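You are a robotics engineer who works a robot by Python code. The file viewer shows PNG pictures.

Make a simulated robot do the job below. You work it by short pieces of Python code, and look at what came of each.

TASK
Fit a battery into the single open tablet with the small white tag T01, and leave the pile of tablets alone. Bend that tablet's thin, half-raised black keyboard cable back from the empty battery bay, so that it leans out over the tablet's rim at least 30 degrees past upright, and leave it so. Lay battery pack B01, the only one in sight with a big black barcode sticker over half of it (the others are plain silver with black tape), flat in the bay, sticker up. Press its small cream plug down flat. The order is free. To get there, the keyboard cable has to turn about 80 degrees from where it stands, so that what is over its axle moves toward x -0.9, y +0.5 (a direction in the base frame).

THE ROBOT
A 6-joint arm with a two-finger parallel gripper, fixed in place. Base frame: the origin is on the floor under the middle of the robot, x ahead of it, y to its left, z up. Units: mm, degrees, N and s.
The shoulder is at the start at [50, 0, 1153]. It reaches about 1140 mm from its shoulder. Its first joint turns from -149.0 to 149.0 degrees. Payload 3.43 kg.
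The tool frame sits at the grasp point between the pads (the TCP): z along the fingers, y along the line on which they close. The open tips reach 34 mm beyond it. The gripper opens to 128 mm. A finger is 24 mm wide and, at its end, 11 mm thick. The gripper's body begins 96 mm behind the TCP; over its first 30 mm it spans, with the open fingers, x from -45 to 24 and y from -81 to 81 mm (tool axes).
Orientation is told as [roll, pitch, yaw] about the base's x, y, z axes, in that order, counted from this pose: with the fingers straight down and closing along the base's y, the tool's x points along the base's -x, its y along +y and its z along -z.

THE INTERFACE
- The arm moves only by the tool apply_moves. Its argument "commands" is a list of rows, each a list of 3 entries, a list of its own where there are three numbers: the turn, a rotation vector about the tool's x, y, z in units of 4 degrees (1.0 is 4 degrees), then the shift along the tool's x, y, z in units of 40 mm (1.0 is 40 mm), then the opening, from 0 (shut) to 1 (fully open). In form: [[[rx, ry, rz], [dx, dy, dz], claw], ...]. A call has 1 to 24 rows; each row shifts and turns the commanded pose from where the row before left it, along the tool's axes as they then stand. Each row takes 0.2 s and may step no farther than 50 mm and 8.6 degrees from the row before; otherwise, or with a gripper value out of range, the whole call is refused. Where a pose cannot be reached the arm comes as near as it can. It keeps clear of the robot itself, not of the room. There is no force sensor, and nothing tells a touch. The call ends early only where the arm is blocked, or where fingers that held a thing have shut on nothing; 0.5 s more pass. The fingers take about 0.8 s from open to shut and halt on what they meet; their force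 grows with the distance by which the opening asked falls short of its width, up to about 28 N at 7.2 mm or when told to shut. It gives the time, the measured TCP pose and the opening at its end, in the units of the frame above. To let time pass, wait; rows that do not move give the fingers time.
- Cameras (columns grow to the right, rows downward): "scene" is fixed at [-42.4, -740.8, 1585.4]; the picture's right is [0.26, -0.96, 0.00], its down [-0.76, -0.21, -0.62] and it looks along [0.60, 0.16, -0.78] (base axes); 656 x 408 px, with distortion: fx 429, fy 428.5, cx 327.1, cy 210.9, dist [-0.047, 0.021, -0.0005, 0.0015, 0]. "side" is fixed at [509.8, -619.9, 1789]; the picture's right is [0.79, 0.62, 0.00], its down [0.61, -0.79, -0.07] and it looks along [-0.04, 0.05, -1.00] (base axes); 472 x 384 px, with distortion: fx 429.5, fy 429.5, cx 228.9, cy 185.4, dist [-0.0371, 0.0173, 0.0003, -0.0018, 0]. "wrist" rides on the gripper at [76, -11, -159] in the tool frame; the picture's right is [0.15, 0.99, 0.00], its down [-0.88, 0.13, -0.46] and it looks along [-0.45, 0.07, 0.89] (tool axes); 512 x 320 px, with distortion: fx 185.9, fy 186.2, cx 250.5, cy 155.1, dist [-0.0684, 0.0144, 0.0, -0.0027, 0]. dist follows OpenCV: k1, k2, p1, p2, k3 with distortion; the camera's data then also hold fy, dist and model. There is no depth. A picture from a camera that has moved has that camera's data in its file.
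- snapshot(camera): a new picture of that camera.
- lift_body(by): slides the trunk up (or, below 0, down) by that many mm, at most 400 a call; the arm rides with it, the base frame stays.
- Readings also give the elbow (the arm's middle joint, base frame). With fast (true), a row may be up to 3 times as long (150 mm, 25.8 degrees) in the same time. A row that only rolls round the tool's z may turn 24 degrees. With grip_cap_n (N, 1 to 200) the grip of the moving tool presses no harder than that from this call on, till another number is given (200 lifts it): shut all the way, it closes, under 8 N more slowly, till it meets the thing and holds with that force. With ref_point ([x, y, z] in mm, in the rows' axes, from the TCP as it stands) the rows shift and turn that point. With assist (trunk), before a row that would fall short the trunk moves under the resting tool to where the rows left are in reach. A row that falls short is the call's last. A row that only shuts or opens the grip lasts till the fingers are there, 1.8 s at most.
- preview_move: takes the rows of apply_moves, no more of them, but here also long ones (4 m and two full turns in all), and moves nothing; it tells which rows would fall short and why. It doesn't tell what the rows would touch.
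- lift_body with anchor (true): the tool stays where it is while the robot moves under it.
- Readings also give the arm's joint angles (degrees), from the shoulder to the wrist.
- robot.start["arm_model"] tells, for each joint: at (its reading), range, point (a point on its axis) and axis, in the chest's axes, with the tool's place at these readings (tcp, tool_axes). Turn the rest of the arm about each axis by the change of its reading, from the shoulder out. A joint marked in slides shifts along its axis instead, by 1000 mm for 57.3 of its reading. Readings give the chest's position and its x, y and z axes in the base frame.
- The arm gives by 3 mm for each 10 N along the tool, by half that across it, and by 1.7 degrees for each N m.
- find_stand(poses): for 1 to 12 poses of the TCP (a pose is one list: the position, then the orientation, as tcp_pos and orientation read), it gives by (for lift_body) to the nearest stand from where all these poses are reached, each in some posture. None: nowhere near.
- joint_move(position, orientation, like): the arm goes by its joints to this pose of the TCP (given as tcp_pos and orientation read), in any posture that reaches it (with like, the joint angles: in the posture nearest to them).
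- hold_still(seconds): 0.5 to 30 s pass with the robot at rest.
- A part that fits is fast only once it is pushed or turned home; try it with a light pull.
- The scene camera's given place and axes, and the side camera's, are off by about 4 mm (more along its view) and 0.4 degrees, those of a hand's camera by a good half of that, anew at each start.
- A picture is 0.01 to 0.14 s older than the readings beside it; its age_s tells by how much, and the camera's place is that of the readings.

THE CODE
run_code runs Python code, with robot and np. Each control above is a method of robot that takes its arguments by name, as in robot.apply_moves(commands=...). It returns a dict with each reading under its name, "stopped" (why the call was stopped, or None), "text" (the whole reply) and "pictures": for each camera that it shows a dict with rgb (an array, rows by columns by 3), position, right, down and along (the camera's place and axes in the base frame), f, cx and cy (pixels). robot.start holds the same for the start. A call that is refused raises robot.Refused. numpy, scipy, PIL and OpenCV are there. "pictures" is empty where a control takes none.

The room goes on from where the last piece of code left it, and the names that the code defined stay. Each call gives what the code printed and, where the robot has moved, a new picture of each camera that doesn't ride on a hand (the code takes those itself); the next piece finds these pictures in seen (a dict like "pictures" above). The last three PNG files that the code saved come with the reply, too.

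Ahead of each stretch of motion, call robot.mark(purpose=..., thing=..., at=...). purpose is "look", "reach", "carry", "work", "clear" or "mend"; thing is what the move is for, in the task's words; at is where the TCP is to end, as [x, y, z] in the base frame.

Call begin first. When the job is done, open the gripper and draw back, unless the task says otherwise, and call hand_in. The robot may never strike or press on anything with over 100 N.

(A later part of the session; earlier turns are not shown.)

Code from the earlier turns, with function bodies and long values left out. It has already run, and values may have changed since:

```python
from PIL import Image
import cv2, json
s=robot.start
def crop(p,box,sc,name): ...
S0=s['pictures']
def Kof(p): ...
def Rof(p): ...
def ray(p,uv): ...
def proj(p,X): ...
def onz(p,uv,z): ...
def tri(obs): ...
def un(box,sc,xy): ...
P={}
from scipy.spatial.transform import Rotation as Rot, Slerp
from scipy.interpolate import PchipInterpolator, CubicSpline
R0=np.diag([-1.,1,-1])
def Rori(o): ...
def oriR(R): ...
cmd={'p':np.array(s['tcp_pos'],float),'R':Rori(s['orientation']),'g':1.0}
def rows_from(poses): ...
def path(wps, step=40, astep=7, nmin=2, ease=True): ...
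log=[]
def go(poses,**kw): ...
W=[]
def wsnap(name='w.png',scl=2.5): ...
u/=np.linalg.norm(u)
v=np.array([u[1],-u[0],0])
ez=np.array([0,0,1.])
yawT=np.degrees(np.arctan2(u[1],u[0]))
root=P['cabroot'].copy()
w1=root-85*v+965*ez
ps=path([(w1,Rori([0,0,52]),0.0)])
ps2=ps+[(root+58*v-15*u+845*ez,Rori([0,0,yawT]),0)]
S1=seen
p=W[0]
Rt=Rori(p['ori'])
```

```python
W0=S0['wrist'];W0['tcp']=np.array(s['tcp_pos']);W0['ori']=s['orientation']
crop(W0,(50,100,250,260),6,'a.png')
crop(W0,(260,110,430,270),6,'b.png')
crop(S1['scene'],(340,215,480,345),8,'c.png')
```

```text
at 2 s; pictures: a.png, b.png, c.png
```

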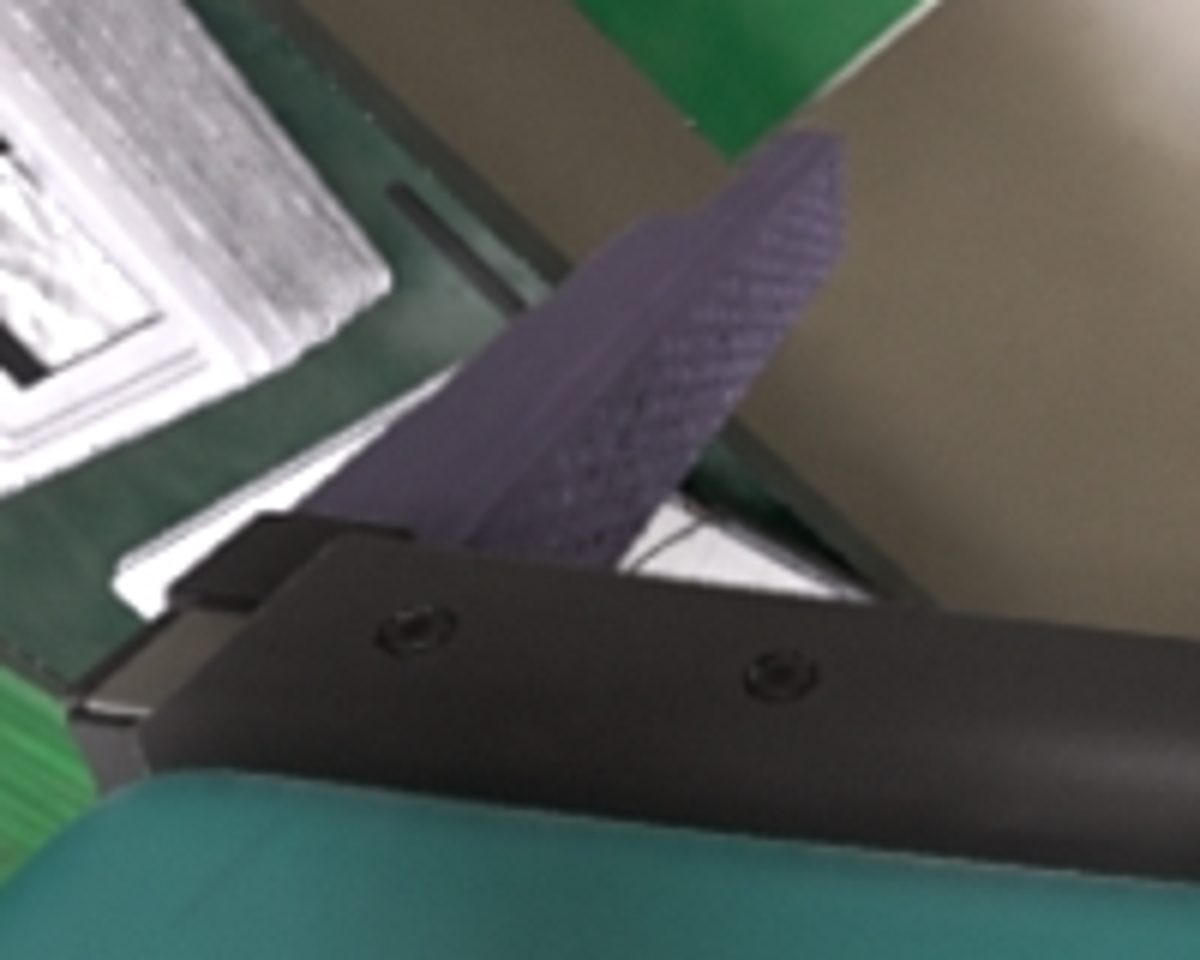

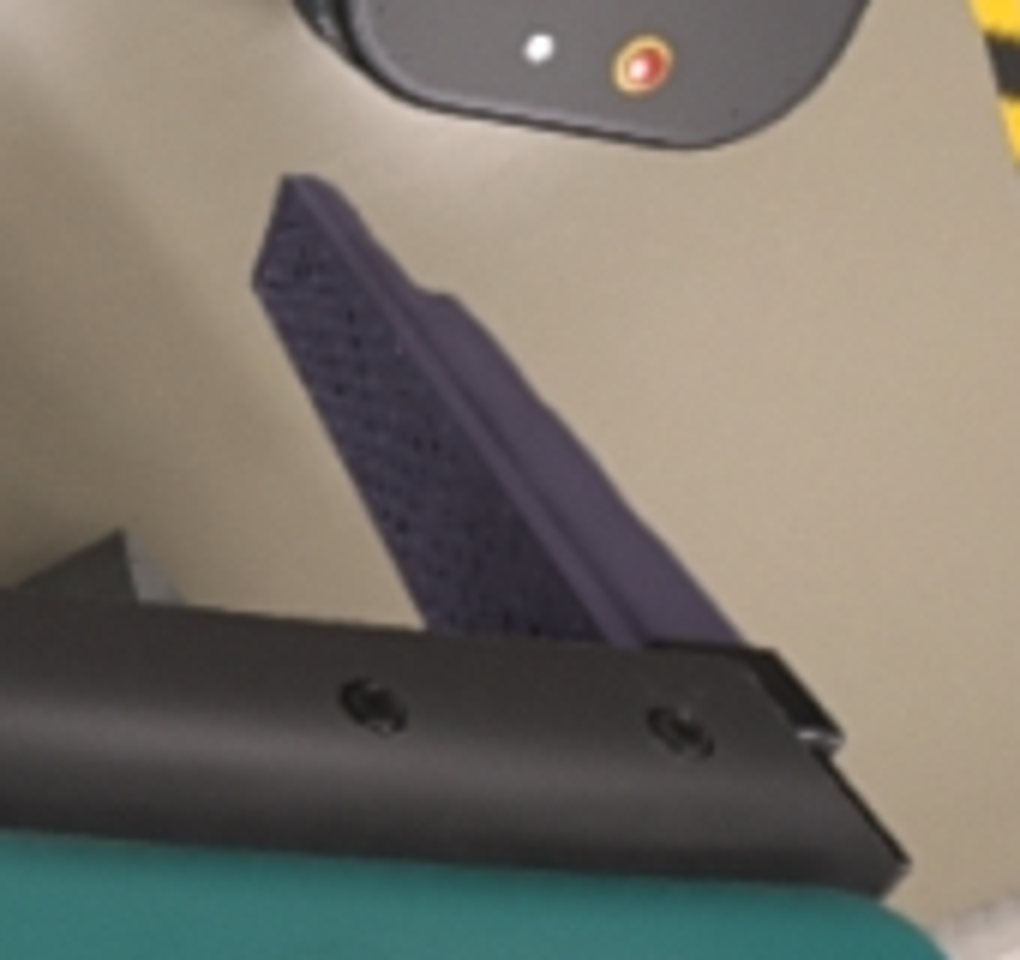

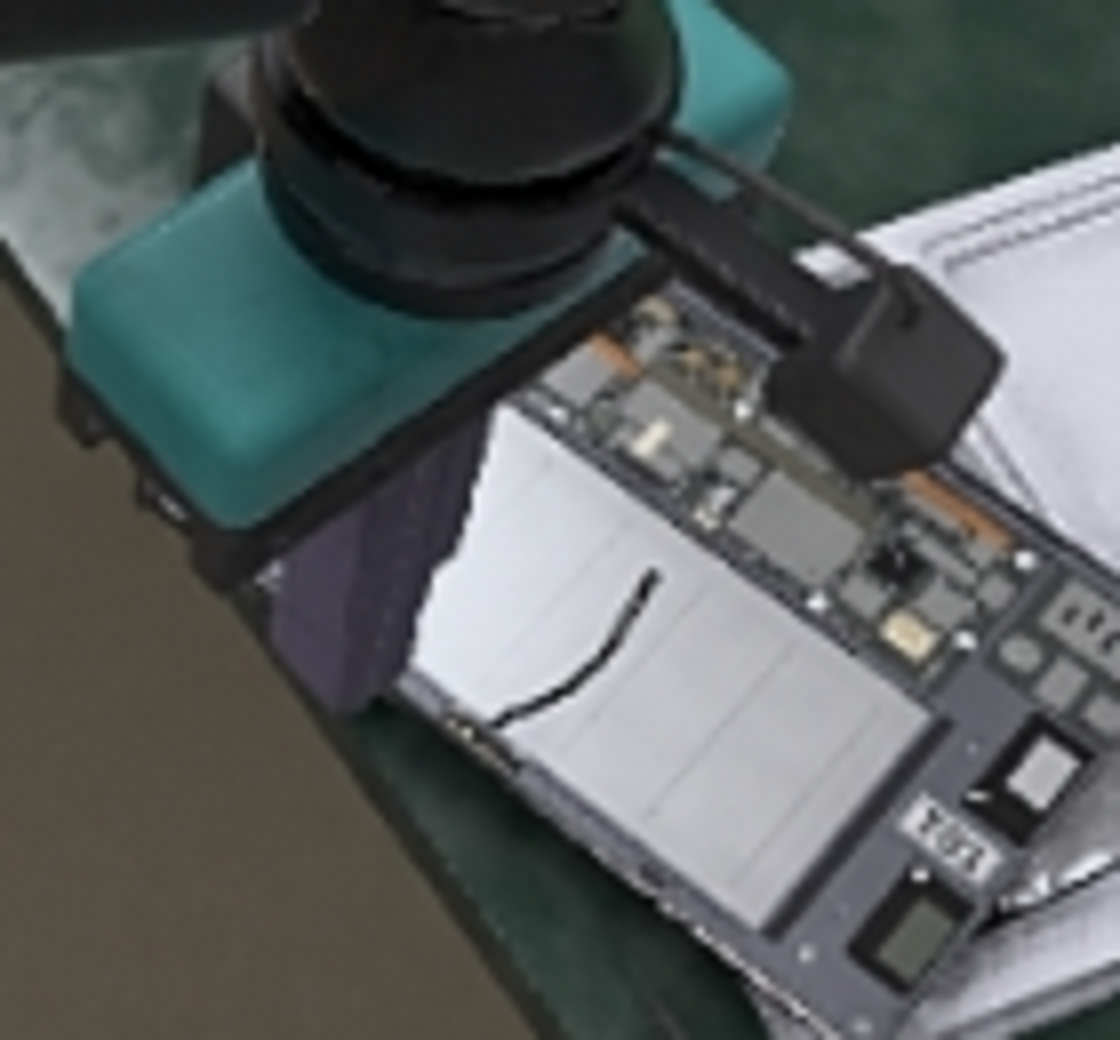

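```python
from scipy.optimize import least_squares
views={'sc':S0['scene'],'sd':S0['side'],'w0':W0,'w1':W[0]}
obs={}
def add(view,box,scl,d):
    for k,xy in d.items(): obs.setdefault(k,{})[view]=un(box,scl,xy)
add('sc',(345,220),7,{'bayNL':(200,449),'bayFL':(361,286),'bayFR':(779,592),'bayNR':(628,781),'cabtip':(538,466),'scrFL':(388,107),'scrNR':(718,862),'scr2':(670,798),'tag':(797,700),'yel':(760,518),'cream':(535,349),'blue':(295,211),'chip':(392,163),'scr3':(862,454),'spk':(878,641),'scr4':(809,524),'scr5':(680,491),'scr6':(614,323),'scr7':(484,190),'scr8':(770,731),'spk2':(170,333),'spk3':(768,786)})
add('sd',(90,205),9,{'bayNL':(757,128),'bayFL':(880,418),'bayFR':(332,668),'bayNR':(207,380),'cabtip':(432,411),'scrFL':(1093,571),'scrNR':(84,421),'scr2':(169,411),'tag':(203,603),'yel':(408,690),'cream':(712,566),'blue':(999,386),'chip':(1014,533),'scr3':(437,853),'spk':(225,725),'scr7':(935,626),'scr8':(185,555),'spk2':(897,171),'spk3':(128,517)})
add('w1',(100,25),7,{'bayNL':(759,831),'bayFL':(495,836),'bayFR':(362,270),'bayNR':(682,251),'cabtip':(520,575),'scrNR':(673,99),'scr2':(659,199),'tag':(448,162),'yel':(324,345),'cream':(392,666),'blue':(498,936),'chip':(375,904),'scr3':(160,309),'spk':(315,138),'scr4':(278,297),'scr5':(377,438),'scr6':(296,623),'scr7':(313,821),'scr8':(503,161),'spk2':(693,930),'spk3':(560,119)})
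add('w0',(260,110),6,{'led':(539,47),'estop':(643,66)})
add('w1',(0,0),2.5,{'led':(809,464),'estop':(822,493),'ring':(757,133),'cart1':(779,193)})
add('w0',(0,0),2,{'ring':(417,149),'cart1':(463,156)})
add('sd',(0,0),1,{'led':(260,36),'estop':(276,15.5),'ring':(102,162),'cart1':(122.5,143)})
add('sc',(0,0),1,{'led':(133,368.5),'estop':(105.5,359.5)})
weak={'led':.8,'estop':1.2,'ring':1,'cart1':1.2,'bayNL':.6,'bayFL':.6,'bayFR':.6,'bayNR':.6}
gobs={'lf':un((50,100),6,(843,135)),'lr':un((50,100),6,(843,243)),'rf':un((260,110),6,(284,177)),'rr':un((260,110),6,(251,285)),
'lo':un((50,100),6,(416,630)),'li':un((50,100),6,(781,675)),'ri':un((260,110),6,(373,706)),'ro':un((260,110),6,(680,731)),'c':un((205,115),9,(405,140))}
def nominal():
    ws=[p for k,p in views.items() if k[0]=='w']
    t=np.mean([Rori(p['ori']).T@(p['position']-p['tcp']) for p in ws],0)
    R=Rot.from_matrix([Rof(p)@Rori(p['ori']) for p in ws]).mean().as_matrix()
    return t,R
def fix(p,x):
    R=Rof(p);q=dict(p);q['position']=p['position']+R.T@x[:3];R2=Rot.from_rotvec(x[3:6],degrees=True).as_matrix()@R
    q['right'],q['down'],q['along']=R2;return q
def BA(verbose=True,tn=np.array([76,-11,-159.])):
    _,Rn=nominal();toolcam=dict(W0);toolcam['position']=tn;toolcam['right'],toolcam['down'],toolcam['along']=Rn
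    names=[k for k in obs if len(obs[k])>1];wv=[k for k in views if k[0]=='w']
    X0=np.array([tri([(views[a],b) for a,b in obs[k].items()])[0] for k in names])
    x0=np.r_[np.zeros(18),8,24,-100,55,30,np.zeros(6*len(wv)),X0.ravel()];o=23+6*len(wv)
    def cams(x):
        c={'sc':fix(views['sc'],x[:6]),'sd':fix(views['sd'],x[6:12]),'tool':fix(toolcam,x[12:18])}
        for i,k in enumerate(wv): c[k]=fix(views[k],x[12:18]+x[23+6*i:29+6*i])
        return c
    idx={a:[i for i,k in enumerate(names) if a in obs[k]] for a in views}
    def f(x,ret=False):
        c=cams(x);X=x[o:].reshape(-1,3);r=[];D={}
        for a,I in idx.items():
            if not I: continue
            e=proj(c[a],X[I])-np.array([obs[names[i]][a] for i in I]);D[a]={names[i]:ee for i,ee in zip(I,e)}
            r.append((e/np.array([weak.get(names[i],.25) for i in I])[:,None]).ravel())
        a,sx,sz,y1,y2=x[18:23]
        G=[(a,-64.05,34),(-a,-64.05,34),(a,64.05,34),(-a,64.05,34),(sx,-y1,sz),(sx,-y2,sz),(sx,y2,sz),(sx,y1,sz),(a,0,34)]
        e=proj(c['tool'],G)-np.array(list(gobs.values()));D['g']=dict(zip(gobs,e));r.append(e.ravel()/.5)
        r+=[x[:12]/np.array([3,3,5,.3,.3,.3]*2),x[12:18]/np.array([1.8,1.8,3,.2,.2,.2]),[(sx-24)/2],x[23:o]/np.array([.4,.4,.4,.06,.06,.06]*len(wv))]
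        return D if ret else np.concatenate(r)
    so=least_squares(f,x0,loss='soft_l1',f_scale=2);x=so.x
    if verbose:
        print('cost',so.cost,len(so.fun)-len(x));print(x[:6],x[6:12],x[12:18],x[18:23]);print(x[23:o].reshape(-1,6))
        for a,d in f(x,True).items(): print(a,{k:np.round(e,1).tolist() for k,e in d.items() if np.abs(e).max()>.6})
    return cams(x),dict(zip(names,x[o:].reshape(-1,3))),x
C,Q,xb=BA()
for k in Q: print(k,Q[k])
```

```text
cost 18.977411422508503 88
[ 0.36  0.24 -0.87  0.1   0.19  0.  ] [ 0.81 -0.5   3.1   0.36  0.12  0.06] [ 2.1  -2.67  1.31  0.01 -0.03  0.06] [  10.94   23.56 -104.47   51.31   28.18]
[[ 0.01 -0.02 -0.   -0.01 -0.   -0.  ]
 [-0.02  0.   -0.02  0.01  0.01 -0.01]]
sc {}
sd {'cart1': [-1.0, -0.4]}
w0 {}
w1 {'cart1': [-1.3, 0.4]}
g {'lr': [-0.1, 0.8], 'rr': [0.0, -1.0]}
bayNL [ 415.53 -715.24  762.15]
bayFL [ 487.87 -753.85  760.94]
bayFR [ 415.02 -893.95  760.69]
bayNR [ 341.83 -855.95  762.08]
cabtip [ 400.64 -811.85  824.37]
scrFL [ 556.55 -750.29  764.83]
scrNR [ 323.36 -883.67  764.58]
scr2 [ 339.35 -868.16  763.43]
tag [ 378.32 -900.61  765.8 ]
yel [ 434.52 -884.73  765.45]
cream [ 477.12 -810.64  764.27]
blue [ 507.32 -727.7   765.26]
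chip [ 534.22 -755.36  765.04]
scr3 [ 466.79 -913.93  762.93]
spk [ 402.85 -921.54  766.47]
scr4 [ 434.94 -898.66  768.68]
scr5 [ 437.86 -860.09  765.32]
scr6 [ 499.68 -834.76  753.77]
scr7 [ 532.68 -786.46  763.56]
scr8 [ 366.68 -893.94  765.43]
spk2 [ 451.36 -699.19  766.37]
spk3 [ 348.8  -894.29  766.78]
led [204.48 -50.09 269.31]
estop [204.31  45.68 273.51]
ring [  94.8  -745.39  435.37]
cart1 [  96.98 -658.44  413.09]
at 2 s; pictures: none, as the robot has not moved
```

```python
u=(Q['bayNL']+Q['bayFL']-Q['bayNR']-Q['bayFR']);u[2]=0;u/=np.linalg.norm(u);v=np.array([u[1],-u[0],0]);yawT=np.degrees(np.arctan2(u[1],u[0]))
O=(Q['bayNL']+Q['bayFL']+Q['bayNR']+Q['bayFR'])/4;O[2]=0;M=np.array([u,v,ez])
L=lambda X:(np.array(X)-O)@M.T
Wd=lambda l:O+np.array(l,float)@M
print(O,yawT)
for k in ['bayNL','bayFL','bayFR','bayNR','cabtip','yel']: print(k,L(Q[k]))
cw=[un((100,25),7,a) for a in [(735,583),(700,572),(665,559),(630,553),(580,561),(520,575)]]
cs=np.array([un((340,215),8,a) for a in [(480,731),(497,724),(530,708),(565,691),(603,657),(630,618),(657,571),(663,560)]])
cd=np.array([un((90,205),9,a) for a in [(485,238),(478,252),(458,290),(437,325),(432,360),(432,411),(432,420)]])
def dpoly(q,Pl):
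    return min(np.linalg.norm(q-(a+np.clip((q-a)@(b-a)/((b-a)@(b-a)),0,1)*(b-a))) for a,b in zip(Pl[:-1],Pl[1:]))
for a in cw:
    zs=np.arange(755,840,.5);e=[dpoly(proj(C['sc'],onz(C['w1'],a,z))[0],cs)**2+dpoly(proj(C['sd'],onz(C['w1'],a,z))[0],cd)**2 for z in zs]
    print(L(onz(C['w1'],a,zs[np.argmin(e)])),min(e))
print('conn',L(onz(C['w1'],un((100,25),7,(746,578)),766)))
def Rlean(au,av=0): # au: tip toward -u ; av: tip toward +v
    return Rot.from_rotvec(u*av,degrees=True).as_matrix().T@Rot.from_rotvec(-v*au,degrees=True).as_matrix()@Rori([0,0,yawT])
print(M@Rlean(8)[:,2],M@Rlean(0,8)[:,2])
```

```text
[ 415.06 -804.75    0.  ] 62.43954591049125
bayNL [ 79.57 -41.   762.15]
bayFL [ 78.81  41.   760.94]
bayFR [-79.1   41.23 760.69]
bayNR [-79.28 -41.23 762.08]
cabtip [-12.97  -9.5  824.37]
yel [-61.91  54.25 765.45]
[  3.7  -44.72 766.5 ] 0.017145899926949586
[ -1.78 -38.29 776.5 ] 0.07337490441296296
[ -7.37 -32.2  785.5 ] 0.09956536042501557
[-11.31 -26.81 796.  ] 0.001378355468214808
[-12.54 -18.8  809.5 ] 0.0865659602168942
[-12.95  -9.75 824.5 ] 0.005847342315471225
conn [  2.56 -47.8  766.  ]
[-0.14  0.   -0.99] [-0.    0.14 -0.99]
at 2 s; pictures: none, as the robot has not moved
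```

```python
Rc=Rlean(6)
def tip2tcp(l,R): return Wd(l)-34*R[:,2]
ps=path([(tip2tcp([-12,0,858],Rc),Rc,0),(tip2tcp([-12,10,808],Rc),Rc,0)],step=32)
pv=robot.preview_move(commands=rows_from(ps))['text'];print(pv)
for q,R,g in ps: print(L(q+34*R[:,2]))
if pv.startswith('every'):
    robot.mark(purpose='reach',thing='keyboard cable',at=ps[-1][0].tolist())
    go(ps);p=wsnap();crop(p,(170,20,330,215),5.5,'a.png')
```

```text
every row is in reach
[   1.52 -113.65  928.95]
[ -2.18 -82.98 921.83]
[ -6.14 -50.37 908.19]
[ -9.23 -24.73 890.56]
[-11.31  -6.69 870.32]
[-12.06   3.72 847.39]
[-12.11   8.95 821.89]
[-12.  10. 808.]
cmd [ 420.02 -816.86  841.81] [ 0.    6.   62.44] | got [419.5, -816.0, 842.5] [0.0, 6.1, 62.5] 0.1 stopped None t 4.6 [64.4, 85.7, 0.0, 20.8, -4.8, -82.0, -126.4]
at 5 s; pictures: scene, side, w.png, a.png
```

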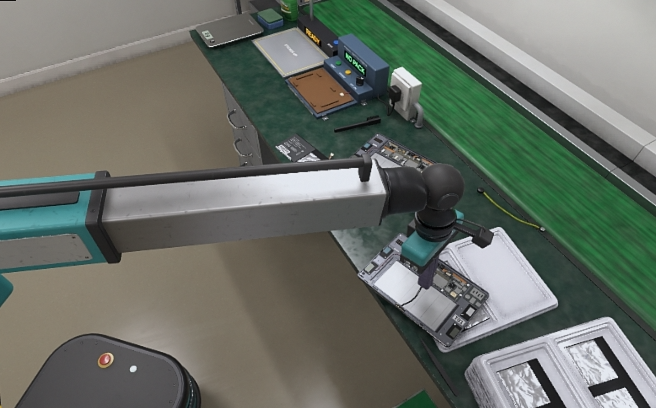

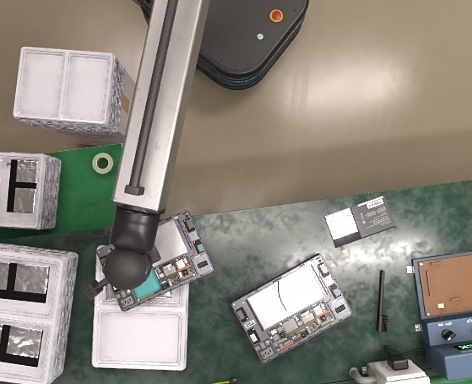

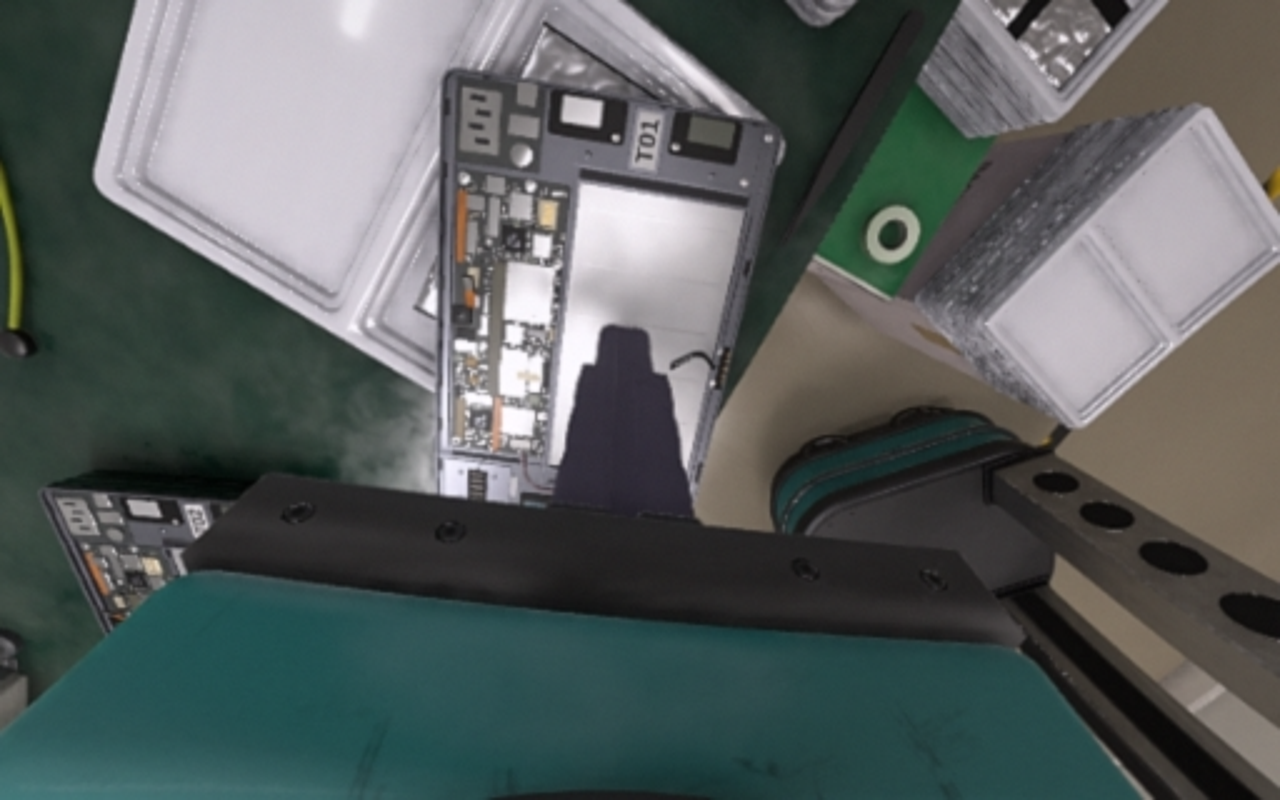

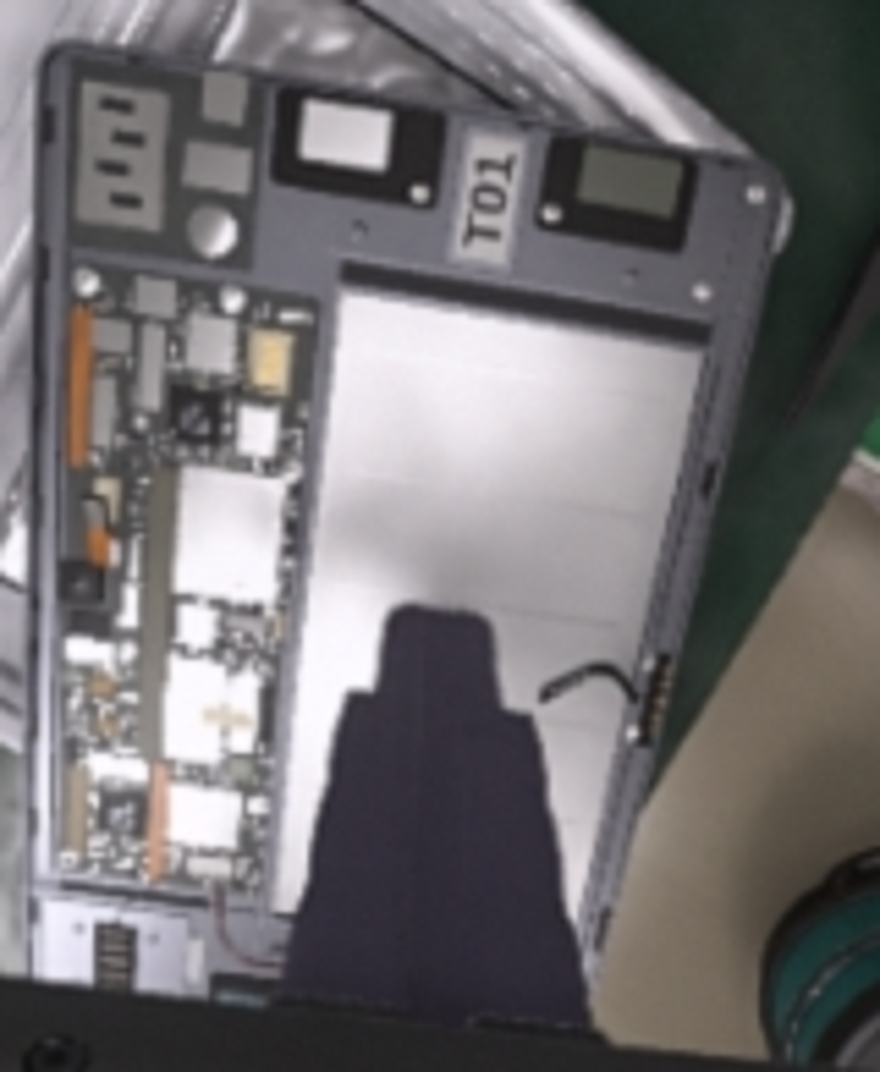

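```python
S2=seen
views['w2']=W[1]
add('w2',(170,20),5.5,{'bayFL':(272,911),'bayFR':(341,285),'bayNR':(704,349),'cabtip':(541,696),'scrNR':(756,193),'scr2':(702,291),'tag':(486,197),'yel':(270,360),'cream':(228,716),'scr3':(86,282),'spk':(346,135),'scr4':(233,298),'scr7':(69,858),'scr8':(551,213),'spk3':(630,183)})
add('w2',(0,0),2.5,{'ring':(892,234)})
del obs['cart1']
C,Q,xb=BA()
for k in Q: print(k,L(Q[k]))
p=W[1];Rt=Rori(p['ori']);print('tip in tool',Rt.T@(Q['cabtip']-p['tcp']))
```

```text
cost 27.4924622367895 117
[ 0.62 -0.95  1.82  0.2   0.14 -0.07] [-0.48 -0.91  4.45  0.38  0.13 -0.08] [ 2.26 -2.74  1.24  0.01 -0.02  0.07] [  10.94   23.97 -104.83   51.     28.01]
[[-0.01 -0.01  0.   -0.    0.01 -0.  ]
 [ 0.13 -0.06 -0.12 -0.01  0.01 -0.05]
 [-0.15  0.07  0.08  0.02  0.    0.05]]
sc {}
sd {'bayNL': [-0.2, 0.7], 'ring': [0.1, 0.7]}
w0 {}
w1 {}
w2 {}
g {'lr': [-0.0, 0.8], 'rr': [0.1, -1.1]}
bayNL [ 78.51 -41.81 764.07]
bayFL [ 77.83  39.97 763.19]
bayFR [-80.06  39.4  763.46]
bayNR [-79.71 -42.65 765.41]
cabtip [-13.49 -11.   827.34]
scrFL [112.33  98.93 766.46]
scrNR [-112.5   -46.16  767.85]
scr2 [-91.51 -39.2  766.7 ]
tag [-102.32   10.55  767.87]
yel [-62.64  52.69 767.62]
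cream [ 22.36  55.95 766.61]
blue [109.69  45.   766.98]
chip [ 97.6   81.46 766.77]
scr3 [-73.41  94.48 765.3 ]
spk [-109.39   41.2   769.54]
scr4 [-74.43  62.04 766.46]
scr5 [-39.19  44.1  767.95]
scr6 [ 11.44  86.83 756.6 ]
scr7 [ 69.45  95.   764.46]
scr8 [-101.5    -3.35  768.68]
spk2 [109.18 -17.54 768.15]
spk3 [-109.9   -18.75  769.51]
led [ 570.29 -534.68  270.82]
estop [ 655.03 -578.92  274.89]
ring [ -95.87 -311.81  435.22]
tip in tool [ 3.9  20.14 15.66]
at 5 s; pictures: none, as the robot has not moved
```

```python
hv,hz,Lc,rc=-46.3,769.,68.2,52.
ps=[(tip2tcp([-13,5,809],Rc),Rc,0)]
for th in [29,21,11,0]:
    t=np.radians(th);ps.append((tip2tcp([-13.5,hv+Lc*np.sin(t)+11,hz+Lc*np.cos(t)-17],Rc),Rc,0))
for th in [-11,-22,-32,-41,-47,-51]:
    t=np.radians(th);ps.append((tip2tcp([-13.5,hv+rc*np.sin(t)+11,hz+rc*np.cos(t)-.7],Rc),Rc,0))
robot.mark(purpose='work',thing='keyboard cable',at=ps[-1][0].tolist())
go(ps);p=wsnap();crop(p,(110,20,330,215),5,'a.png');crop(robot.snapshot(camera='scene')['pictures']['scene'],(335,220,495,360),7,'b.png')
```

```text
cmd [ 343.34 -778.53  834.84] [ 0.    6.   62.44] | got [342.2, -777.8, 834.2] [-0.1, 6.1, 62.5] 0.1 stopped None t 7.1 [68.0, 84.8, 0.0, 17.0, -4.5, -80.7, -130.0]
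at 7 s; pictures: scene, side, w.png, a.png, b.png
```

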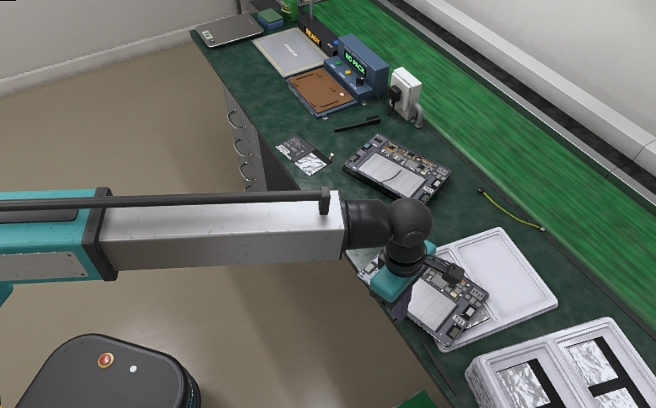

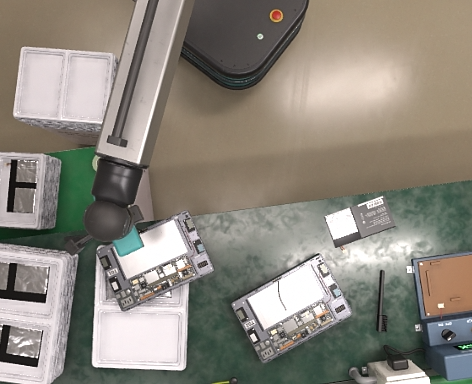

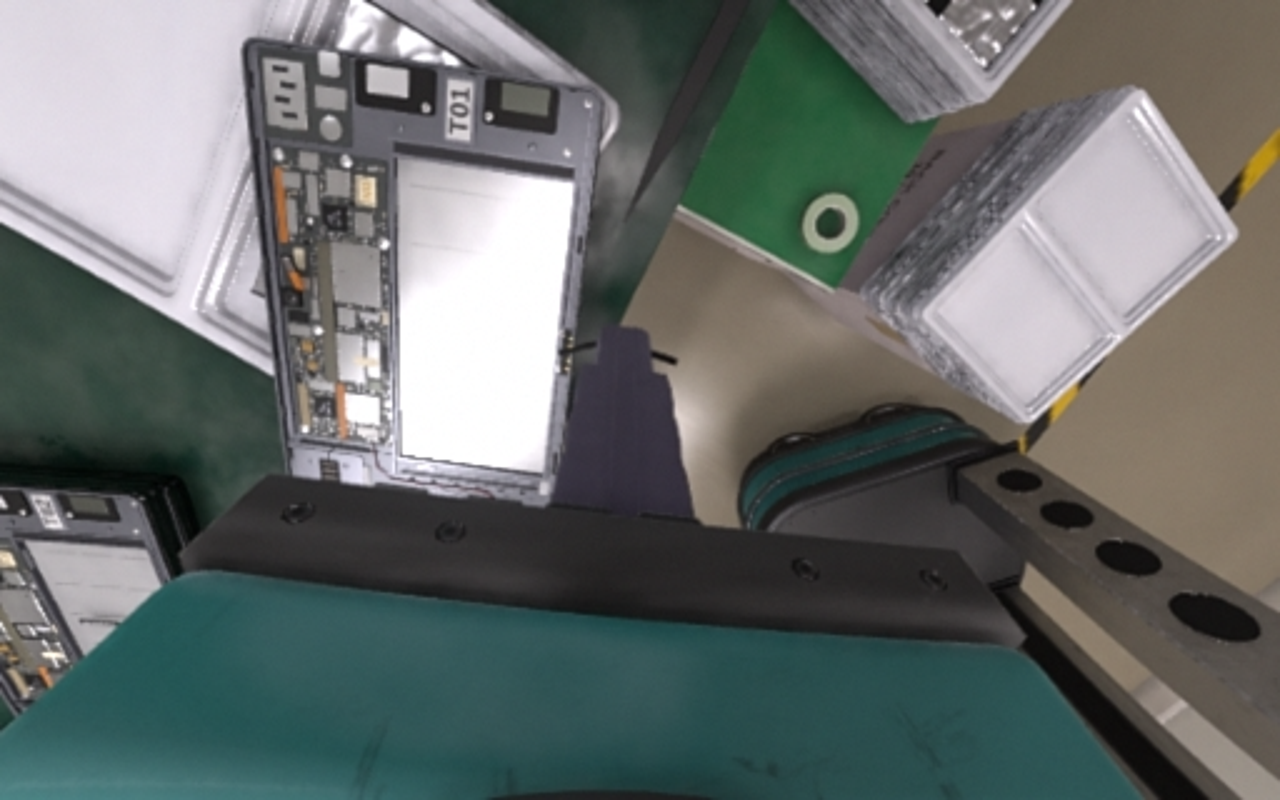

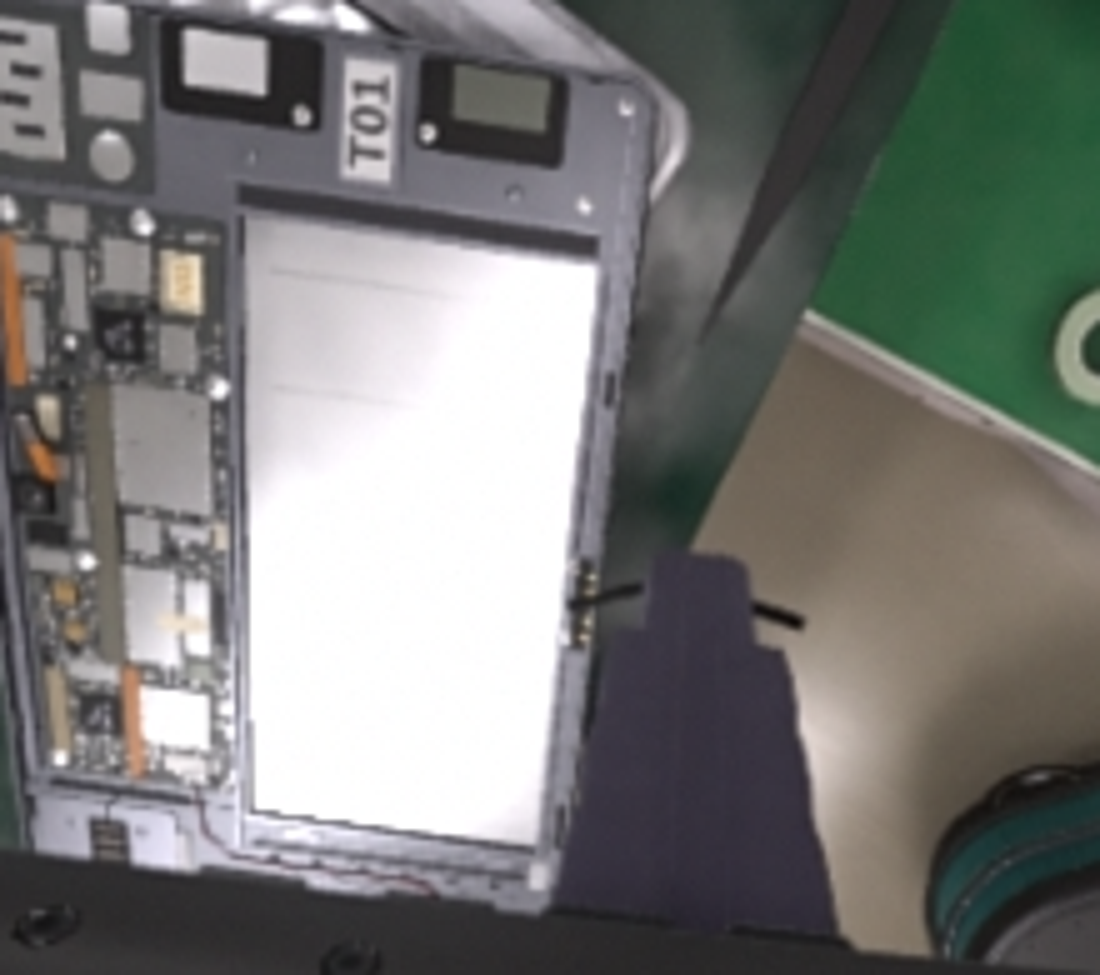

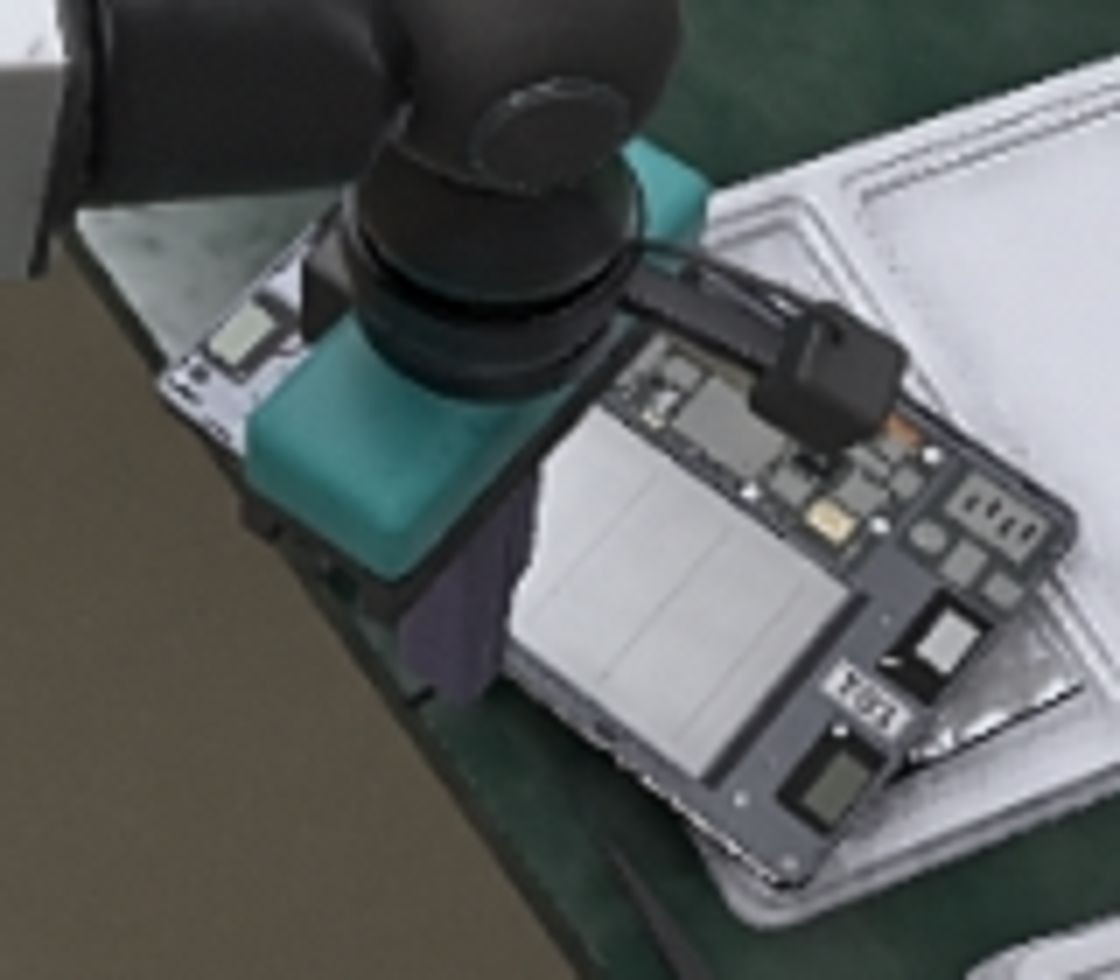

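```python
S3=seen
views['w3']=W[2]
add('w3',(110,20),5,{'bayFL':(252,810),'bayNL':(536,847),'bayFR':(244,208),'bayNR':(597,265),'scrNR':(625,106),'scr2':(585,205),'tag':(369,121),'yel':(182,281),'cream':(182,622),'scr3':(8,208),'spk':(224,60),'scr4':(142,222),'scr7':(60,757),'scr8':(428,132),'spk3':(501,98),'scr5':(218,387),'scr6':(86,561)})
add('w3',(0,0),2.5,{'ring':(830,222)})
add('sc',(268,125),14,{'b1':(97,293),'b2':(392,113),'b3':(902,520),'b4':(597,722),'plug':(895,412),'bw1':(600,387),'bw2':(828,553),'bw3':(368,533),'bdot':(484,366)})
add('sd',(318,188),12,{'b1':(790,90),'b2':(935,460),'b3':(210,720),'b4':(70,343),'plug':(314,760),'bw1':(482,522),'bw2':(186,622),'bw3':(380,235),'bdot':(552,411)})
for k in ['b1','b2','b3','b4','plug','bw1','bw2','bw3']: weak[k]=.5
C,Q,xb=BA()
for k in Q: print(k,Q[k],L(Q[k]))
X,r=tri([(C['w3'],un((110,20),5,(803,623))),(C['sc'],un((335,220),7,(410,703)))]);l=L(X);print(l,r,np.degrees(np.arctan2(l[1]-hv,l[2]-hz)))
def ortho(cam,rgb,org,a,b,z,ra,rb,res,name,grid=10):
    A_,B_=np.meshgrid(np.arange(ra[0],ra[1],1/res),np.arange(rb[0],rb[1],1/res))
    X=org*[1,1,0]+A_.reshape(-1,1)*a+B_.reshape(-1,1)*b+z*ez
    c=(X-cam['position'])@Rof(cam).T;x=c[:,0]/c[:,2];y=c[:,1]/c[:,2];k1,k2,p1,p2,_=cam['dist'];r2=x*x+y*y;d=1+k1*r2+k2*r2*r2
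    mx=cam['f']*(x*d+2*p1*x*y+p2*(r2+2*x*x))+cam['cx'];my=cam['fy']*(y*d+p1*(r2+2*y*y)+2*p2*x*y)+cam['cy']
    im=cv2.remap(np.ascontiguousarray(rgb),mx.reshape(A_.shape).astype('f4'),my.reshape(A_.shape).astype('f4'),cv2.INTER_CUBIC);o=im.copy()
    if grid:
        for t in range(int(np.ceil(ra[0]/grid))*grid,int(ra[1]),grid):
            cv2.putText(o,str(t),(int((t-ra[0])*res)-8,12),0,.36,(255,255,0),1)
            for w in range(int(np.ceil(rb[0]/grid))*grid,int(rb[1]),grid):
                cv2.circle(o,(int(round((t-ra[0])*res)),int(round((w-rb[0])*res))),1,(255,0,0),-1);cv2.putText(o,str(w),(0,int((w-rb[0])*res)+4),0,.36,(255,255,0),1)
    if name: Image.fromarray(o).save(name)
    return im
ortho(C['w3'],W[2]['rgb'],O,u,v,766,(-100,100),(-60,70),6,'a.png');ortho(C['w2'],W[1]['rgb'],O,u,v,766,(-100,100),(-60,70),6,'b.png');ortho(C['sc'],S0['scene']['rgb'],O,u,v,766,(-100,100),(-60,70),6,'c.png');
```

```text
cost 39.307155513071265 162
[ 0.86 -0.75  1.08  0.21  0.14 -0.04] [-0.19 -0.51  5.1   0.39  0.17 -0.12] [ 2.33 -2.42  1.19 -0.06 -0.01  0.09] [  10.93   24.15 -105.28   50.67   27.82]
[[-0.02 -0.01  0.   -0.    0.01 -0.  ]
 [ 0.12 -0.24 -0.19 -0.03  0.01 -0.08]
 [-0.18 -0.31  0.   -0.01  0.01  0.04]
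 [ 0.02  0.75  0.12  0.05 -0.01  0.03]]
sc {'bayFR': [0.6, -0.1]}
sd {'ring': [0.1, 0.7]}
w0 {}
w1 {}
w2 {}
w3 {}
g {'lr': [0.0, 0.8], 'rr': [0.1, -1.1]}
bayNL [ 413.96 -716.24  763.92] [ 77.95 -41.93 763.92]
bayFL [ 486.3  -754.75  763.84] [ 77.29  40.02 763.84]
bayFR [ 412.74 -894.66  763.69] [-80.79  39.54 763.69]
bayNR [ 340.14 -856.04  765.13] [-80.13 -42.69 765.13]
cabtip [ 398.93 -812.05  827.28] [-13.94 -10.92 827.28]
scrFL [ 554.58 -751.47  766.42] [111.78  99.03 766.42]
scrNR [ 322.02 -883.82  767.94] [-113.15  -45.9   767.94]
scr2 [ 337.84 -868.32  766.63] [-92.09 -39.05 766.63]
tag [ 376.89 -900.79  767.13] [-102.81   10.6   767.13]
yel [ 432.67 -885.23  767.22] [-63.2   52.85 767.22]
cream [ 474.85 -811.36  766.74] [ 21.8   56.06 766.74]
blue [ 505.56 -728.85  766.8 ] [109.16  45.11 766.8 ]
chip [ 532.28 -756.44  766.64] [ 97.06  81.56 766.64]
scr3 [ 464.74 -914.2   765.  ] [-74.05  94.68 765.  ]
spk [ 400.8  -921.4   769.62] [-110.02   41.33  769.62]
scr4 [ 435.53 -900.01  766.34] [-74.98  62.22 766.34]
scr5 [ 437.25 -861.01  765.07] [-39.61  45.69 765.07]
scr6 [ 491.45 -834.51  765.56] [  8.96  81.49 765.56]
scr7 [ 531.27 -787.67  764.29] [ 68.91  95.12 764.29]
scr8 [ 365.01 -893.68  768.53] [-102.     -3.23  768.53]
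spk2 [ 449.9  -700.35  767.88] [108.67 -17.41 767.88]
spk3 [ 347.32 -894.12  769.33] [-110.58  -18.7   769.33]
led [204.49 -51.51 268.51] [ 570.33 -535.19  268.51]
estop [204.47  44.29 272.45] [ 655.26 -579.53  272.45]
ring [  93.46 -746.58  433.24] [ -97.24 -312.02  433.24]
b1 [ 777.05 -360.77  751.35] [561.09 115.49 751.35]
b2 [ 844.87 -401.7   750.42] [556.18 194.55 750.42]
b3 [ 760.93 -532.82  747.8 ] [401.1  180.81 747.8 ]
b4 [ 693.04 -490.65  748.83] [407.07 101.11 748.83]
plug [ 779.55 -526.89  757.95] [414.97 194.57 757.95]
bw1 [ 779.96 -466.99  749.12] [468.26 167.21 749.12]
bw2 [ 744.59 -521.33  751.75] [403.72 161.   751.75]
bw3 [ 729.23 -434.25  749.07] [473.82 107.1  749.07]
bdot [ 777.63 -442.    750.89] [489.34 153.59 750.89]
[-13.94 -98.58 810.28] [array([-0.1,  0.4]), array([0.1, 0.2])] -51.706543726543565
at 7 s; pictures: a.png, b.png, c.png
```

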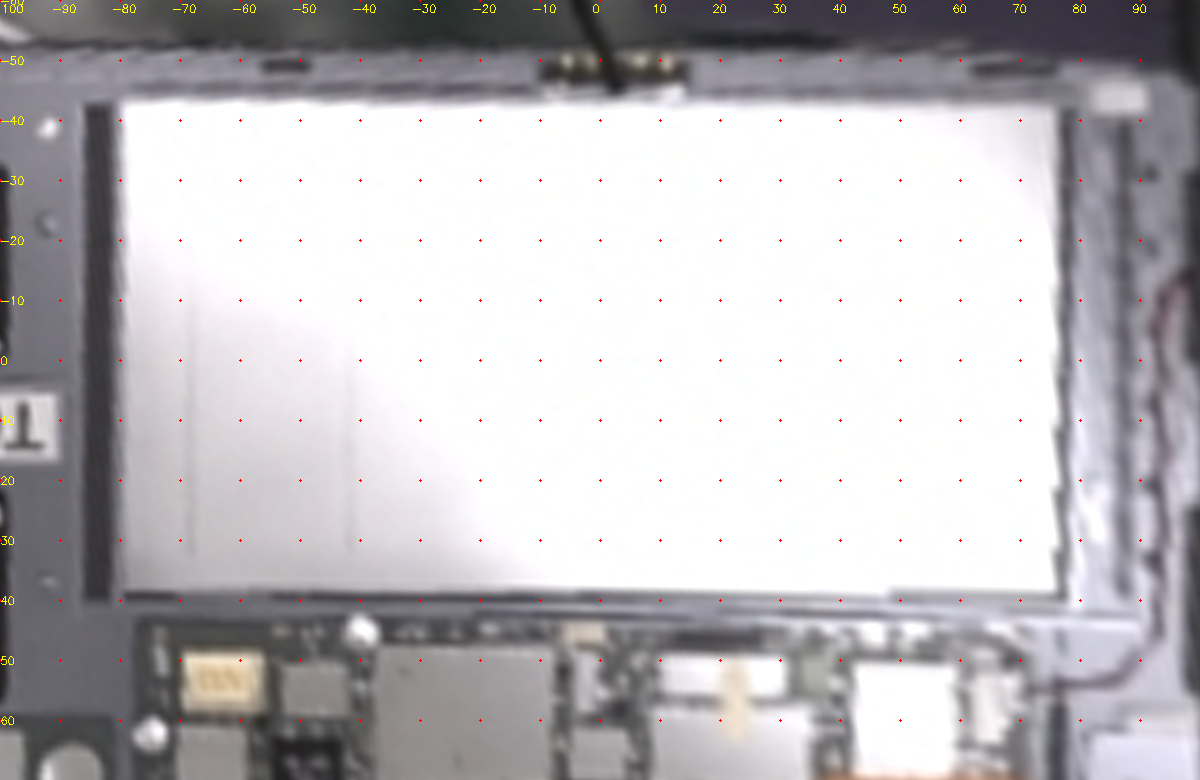

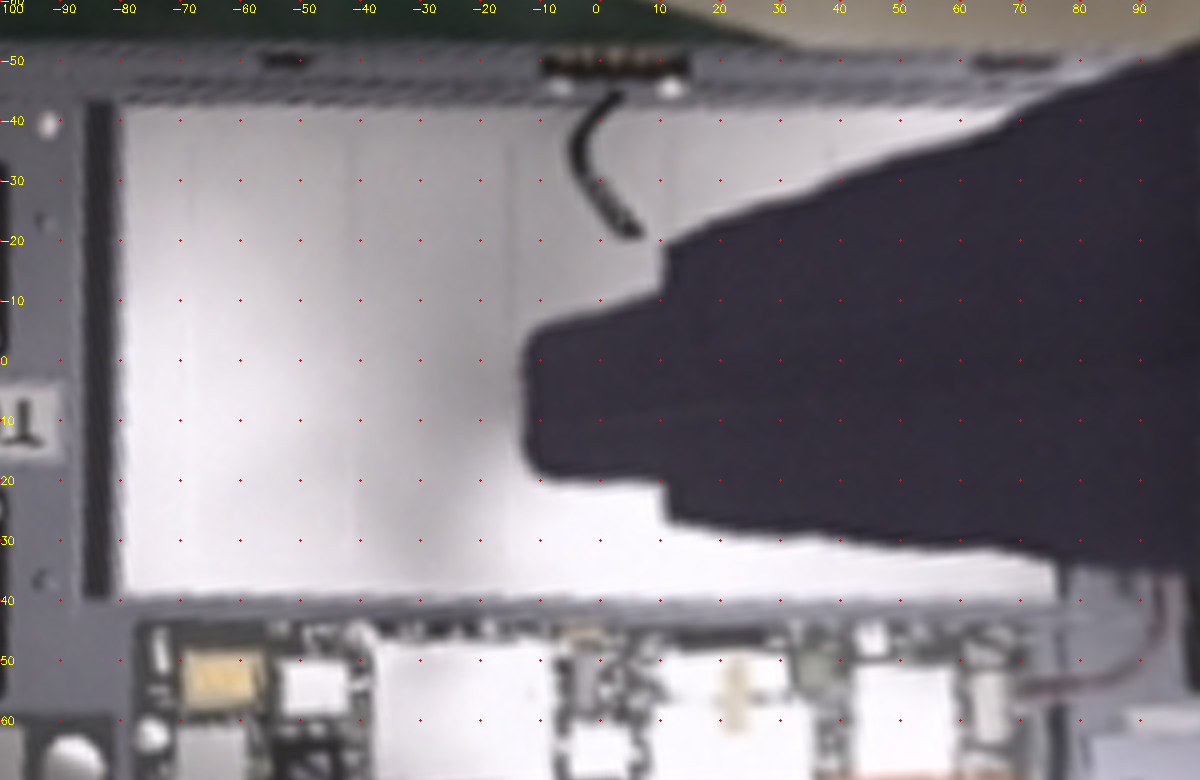

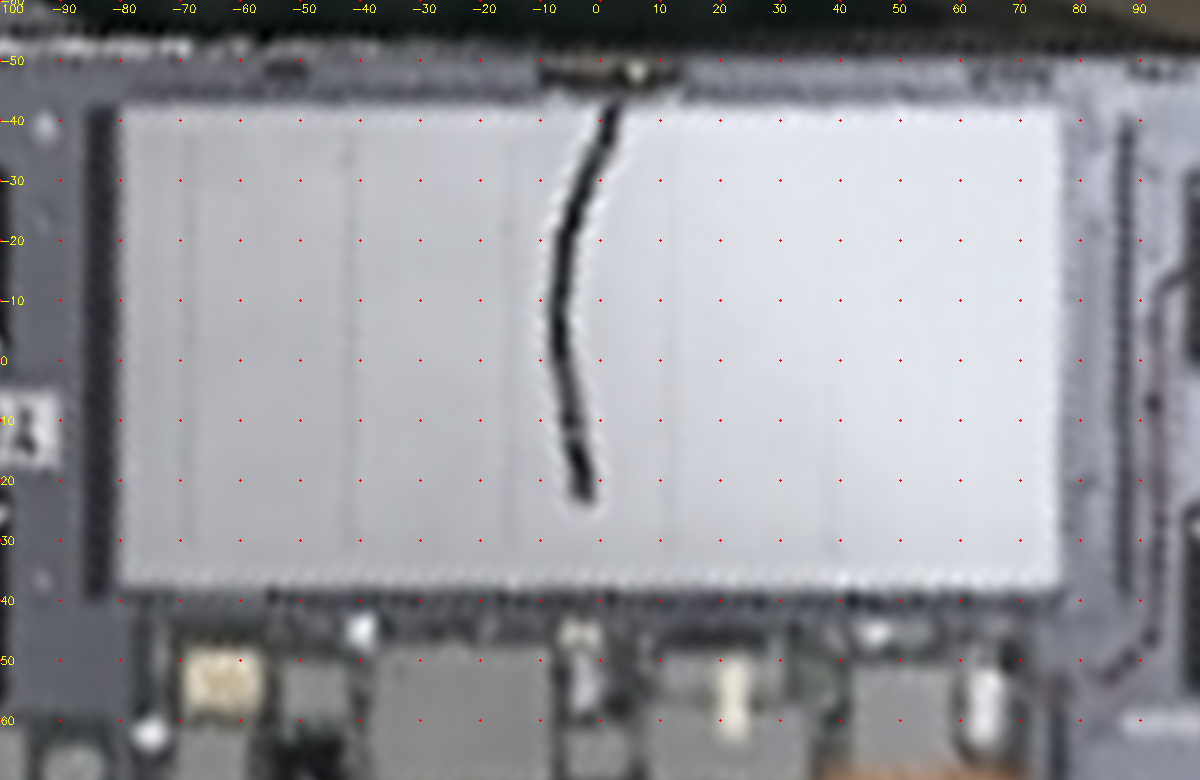

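```python
ub=Q['b1']+Q['b2']-Q['b3']-Q['b4'];ub[2]=0;ub/=np.linalg.norm(ub);vb=np.array([ub[1],-ub[0],0]);yawB=np.degrees(np.arctan2(ub[1],ub[0]))
Ob=(Q['b1']+Q['b2']+Q['b3']+Q['b4'])/4;Ob[2]=0;print(Ob,yawB)
Rb=Rori([0,0,yawB])
ps=path([(cmd['p']+22*ez+8*v+6*u,Rc,0),(cmd['p']+70*ez+50*v+110*u,Rlean(4),.25),(Ob-130*ub-25*vb+900*ez,Rb,.8),(Ob-15*ub+838*ez,Rb,.8)],step=44)
pv=robot.preview_move(commands=rows_from(ps))['text'];print(pv,len(ps))
if pv.startswith('every'):
    robot.mark(purpose='reach',thing='battery pack B01',at=(Ob+24*ub+780*ez).tolist())
    go(ps);p=wsnap();crop(p,(170,50,330,215),6,'a.png');crop(robot.snapshot(camera='side')['pictures']['side'],(80,185,220,320),7,'b.png')
```

```text
[ 768.98 -446.48    0.  ] 57.240762120939834
every row is in reach 15
cmd [ 760.86 -459.1   838.  ] [ 0.    0.   57.24] | got [762.0, -459.0, 838.8] [0.1, 0.2, 57.1] 101.6 stopped None t 10.7 [32.8, 85.4, 0.0, 18.9, -0.3, -85.5, -89.9]
at 11 s; pictures: scene, side, w.png, a.png, b.png
```

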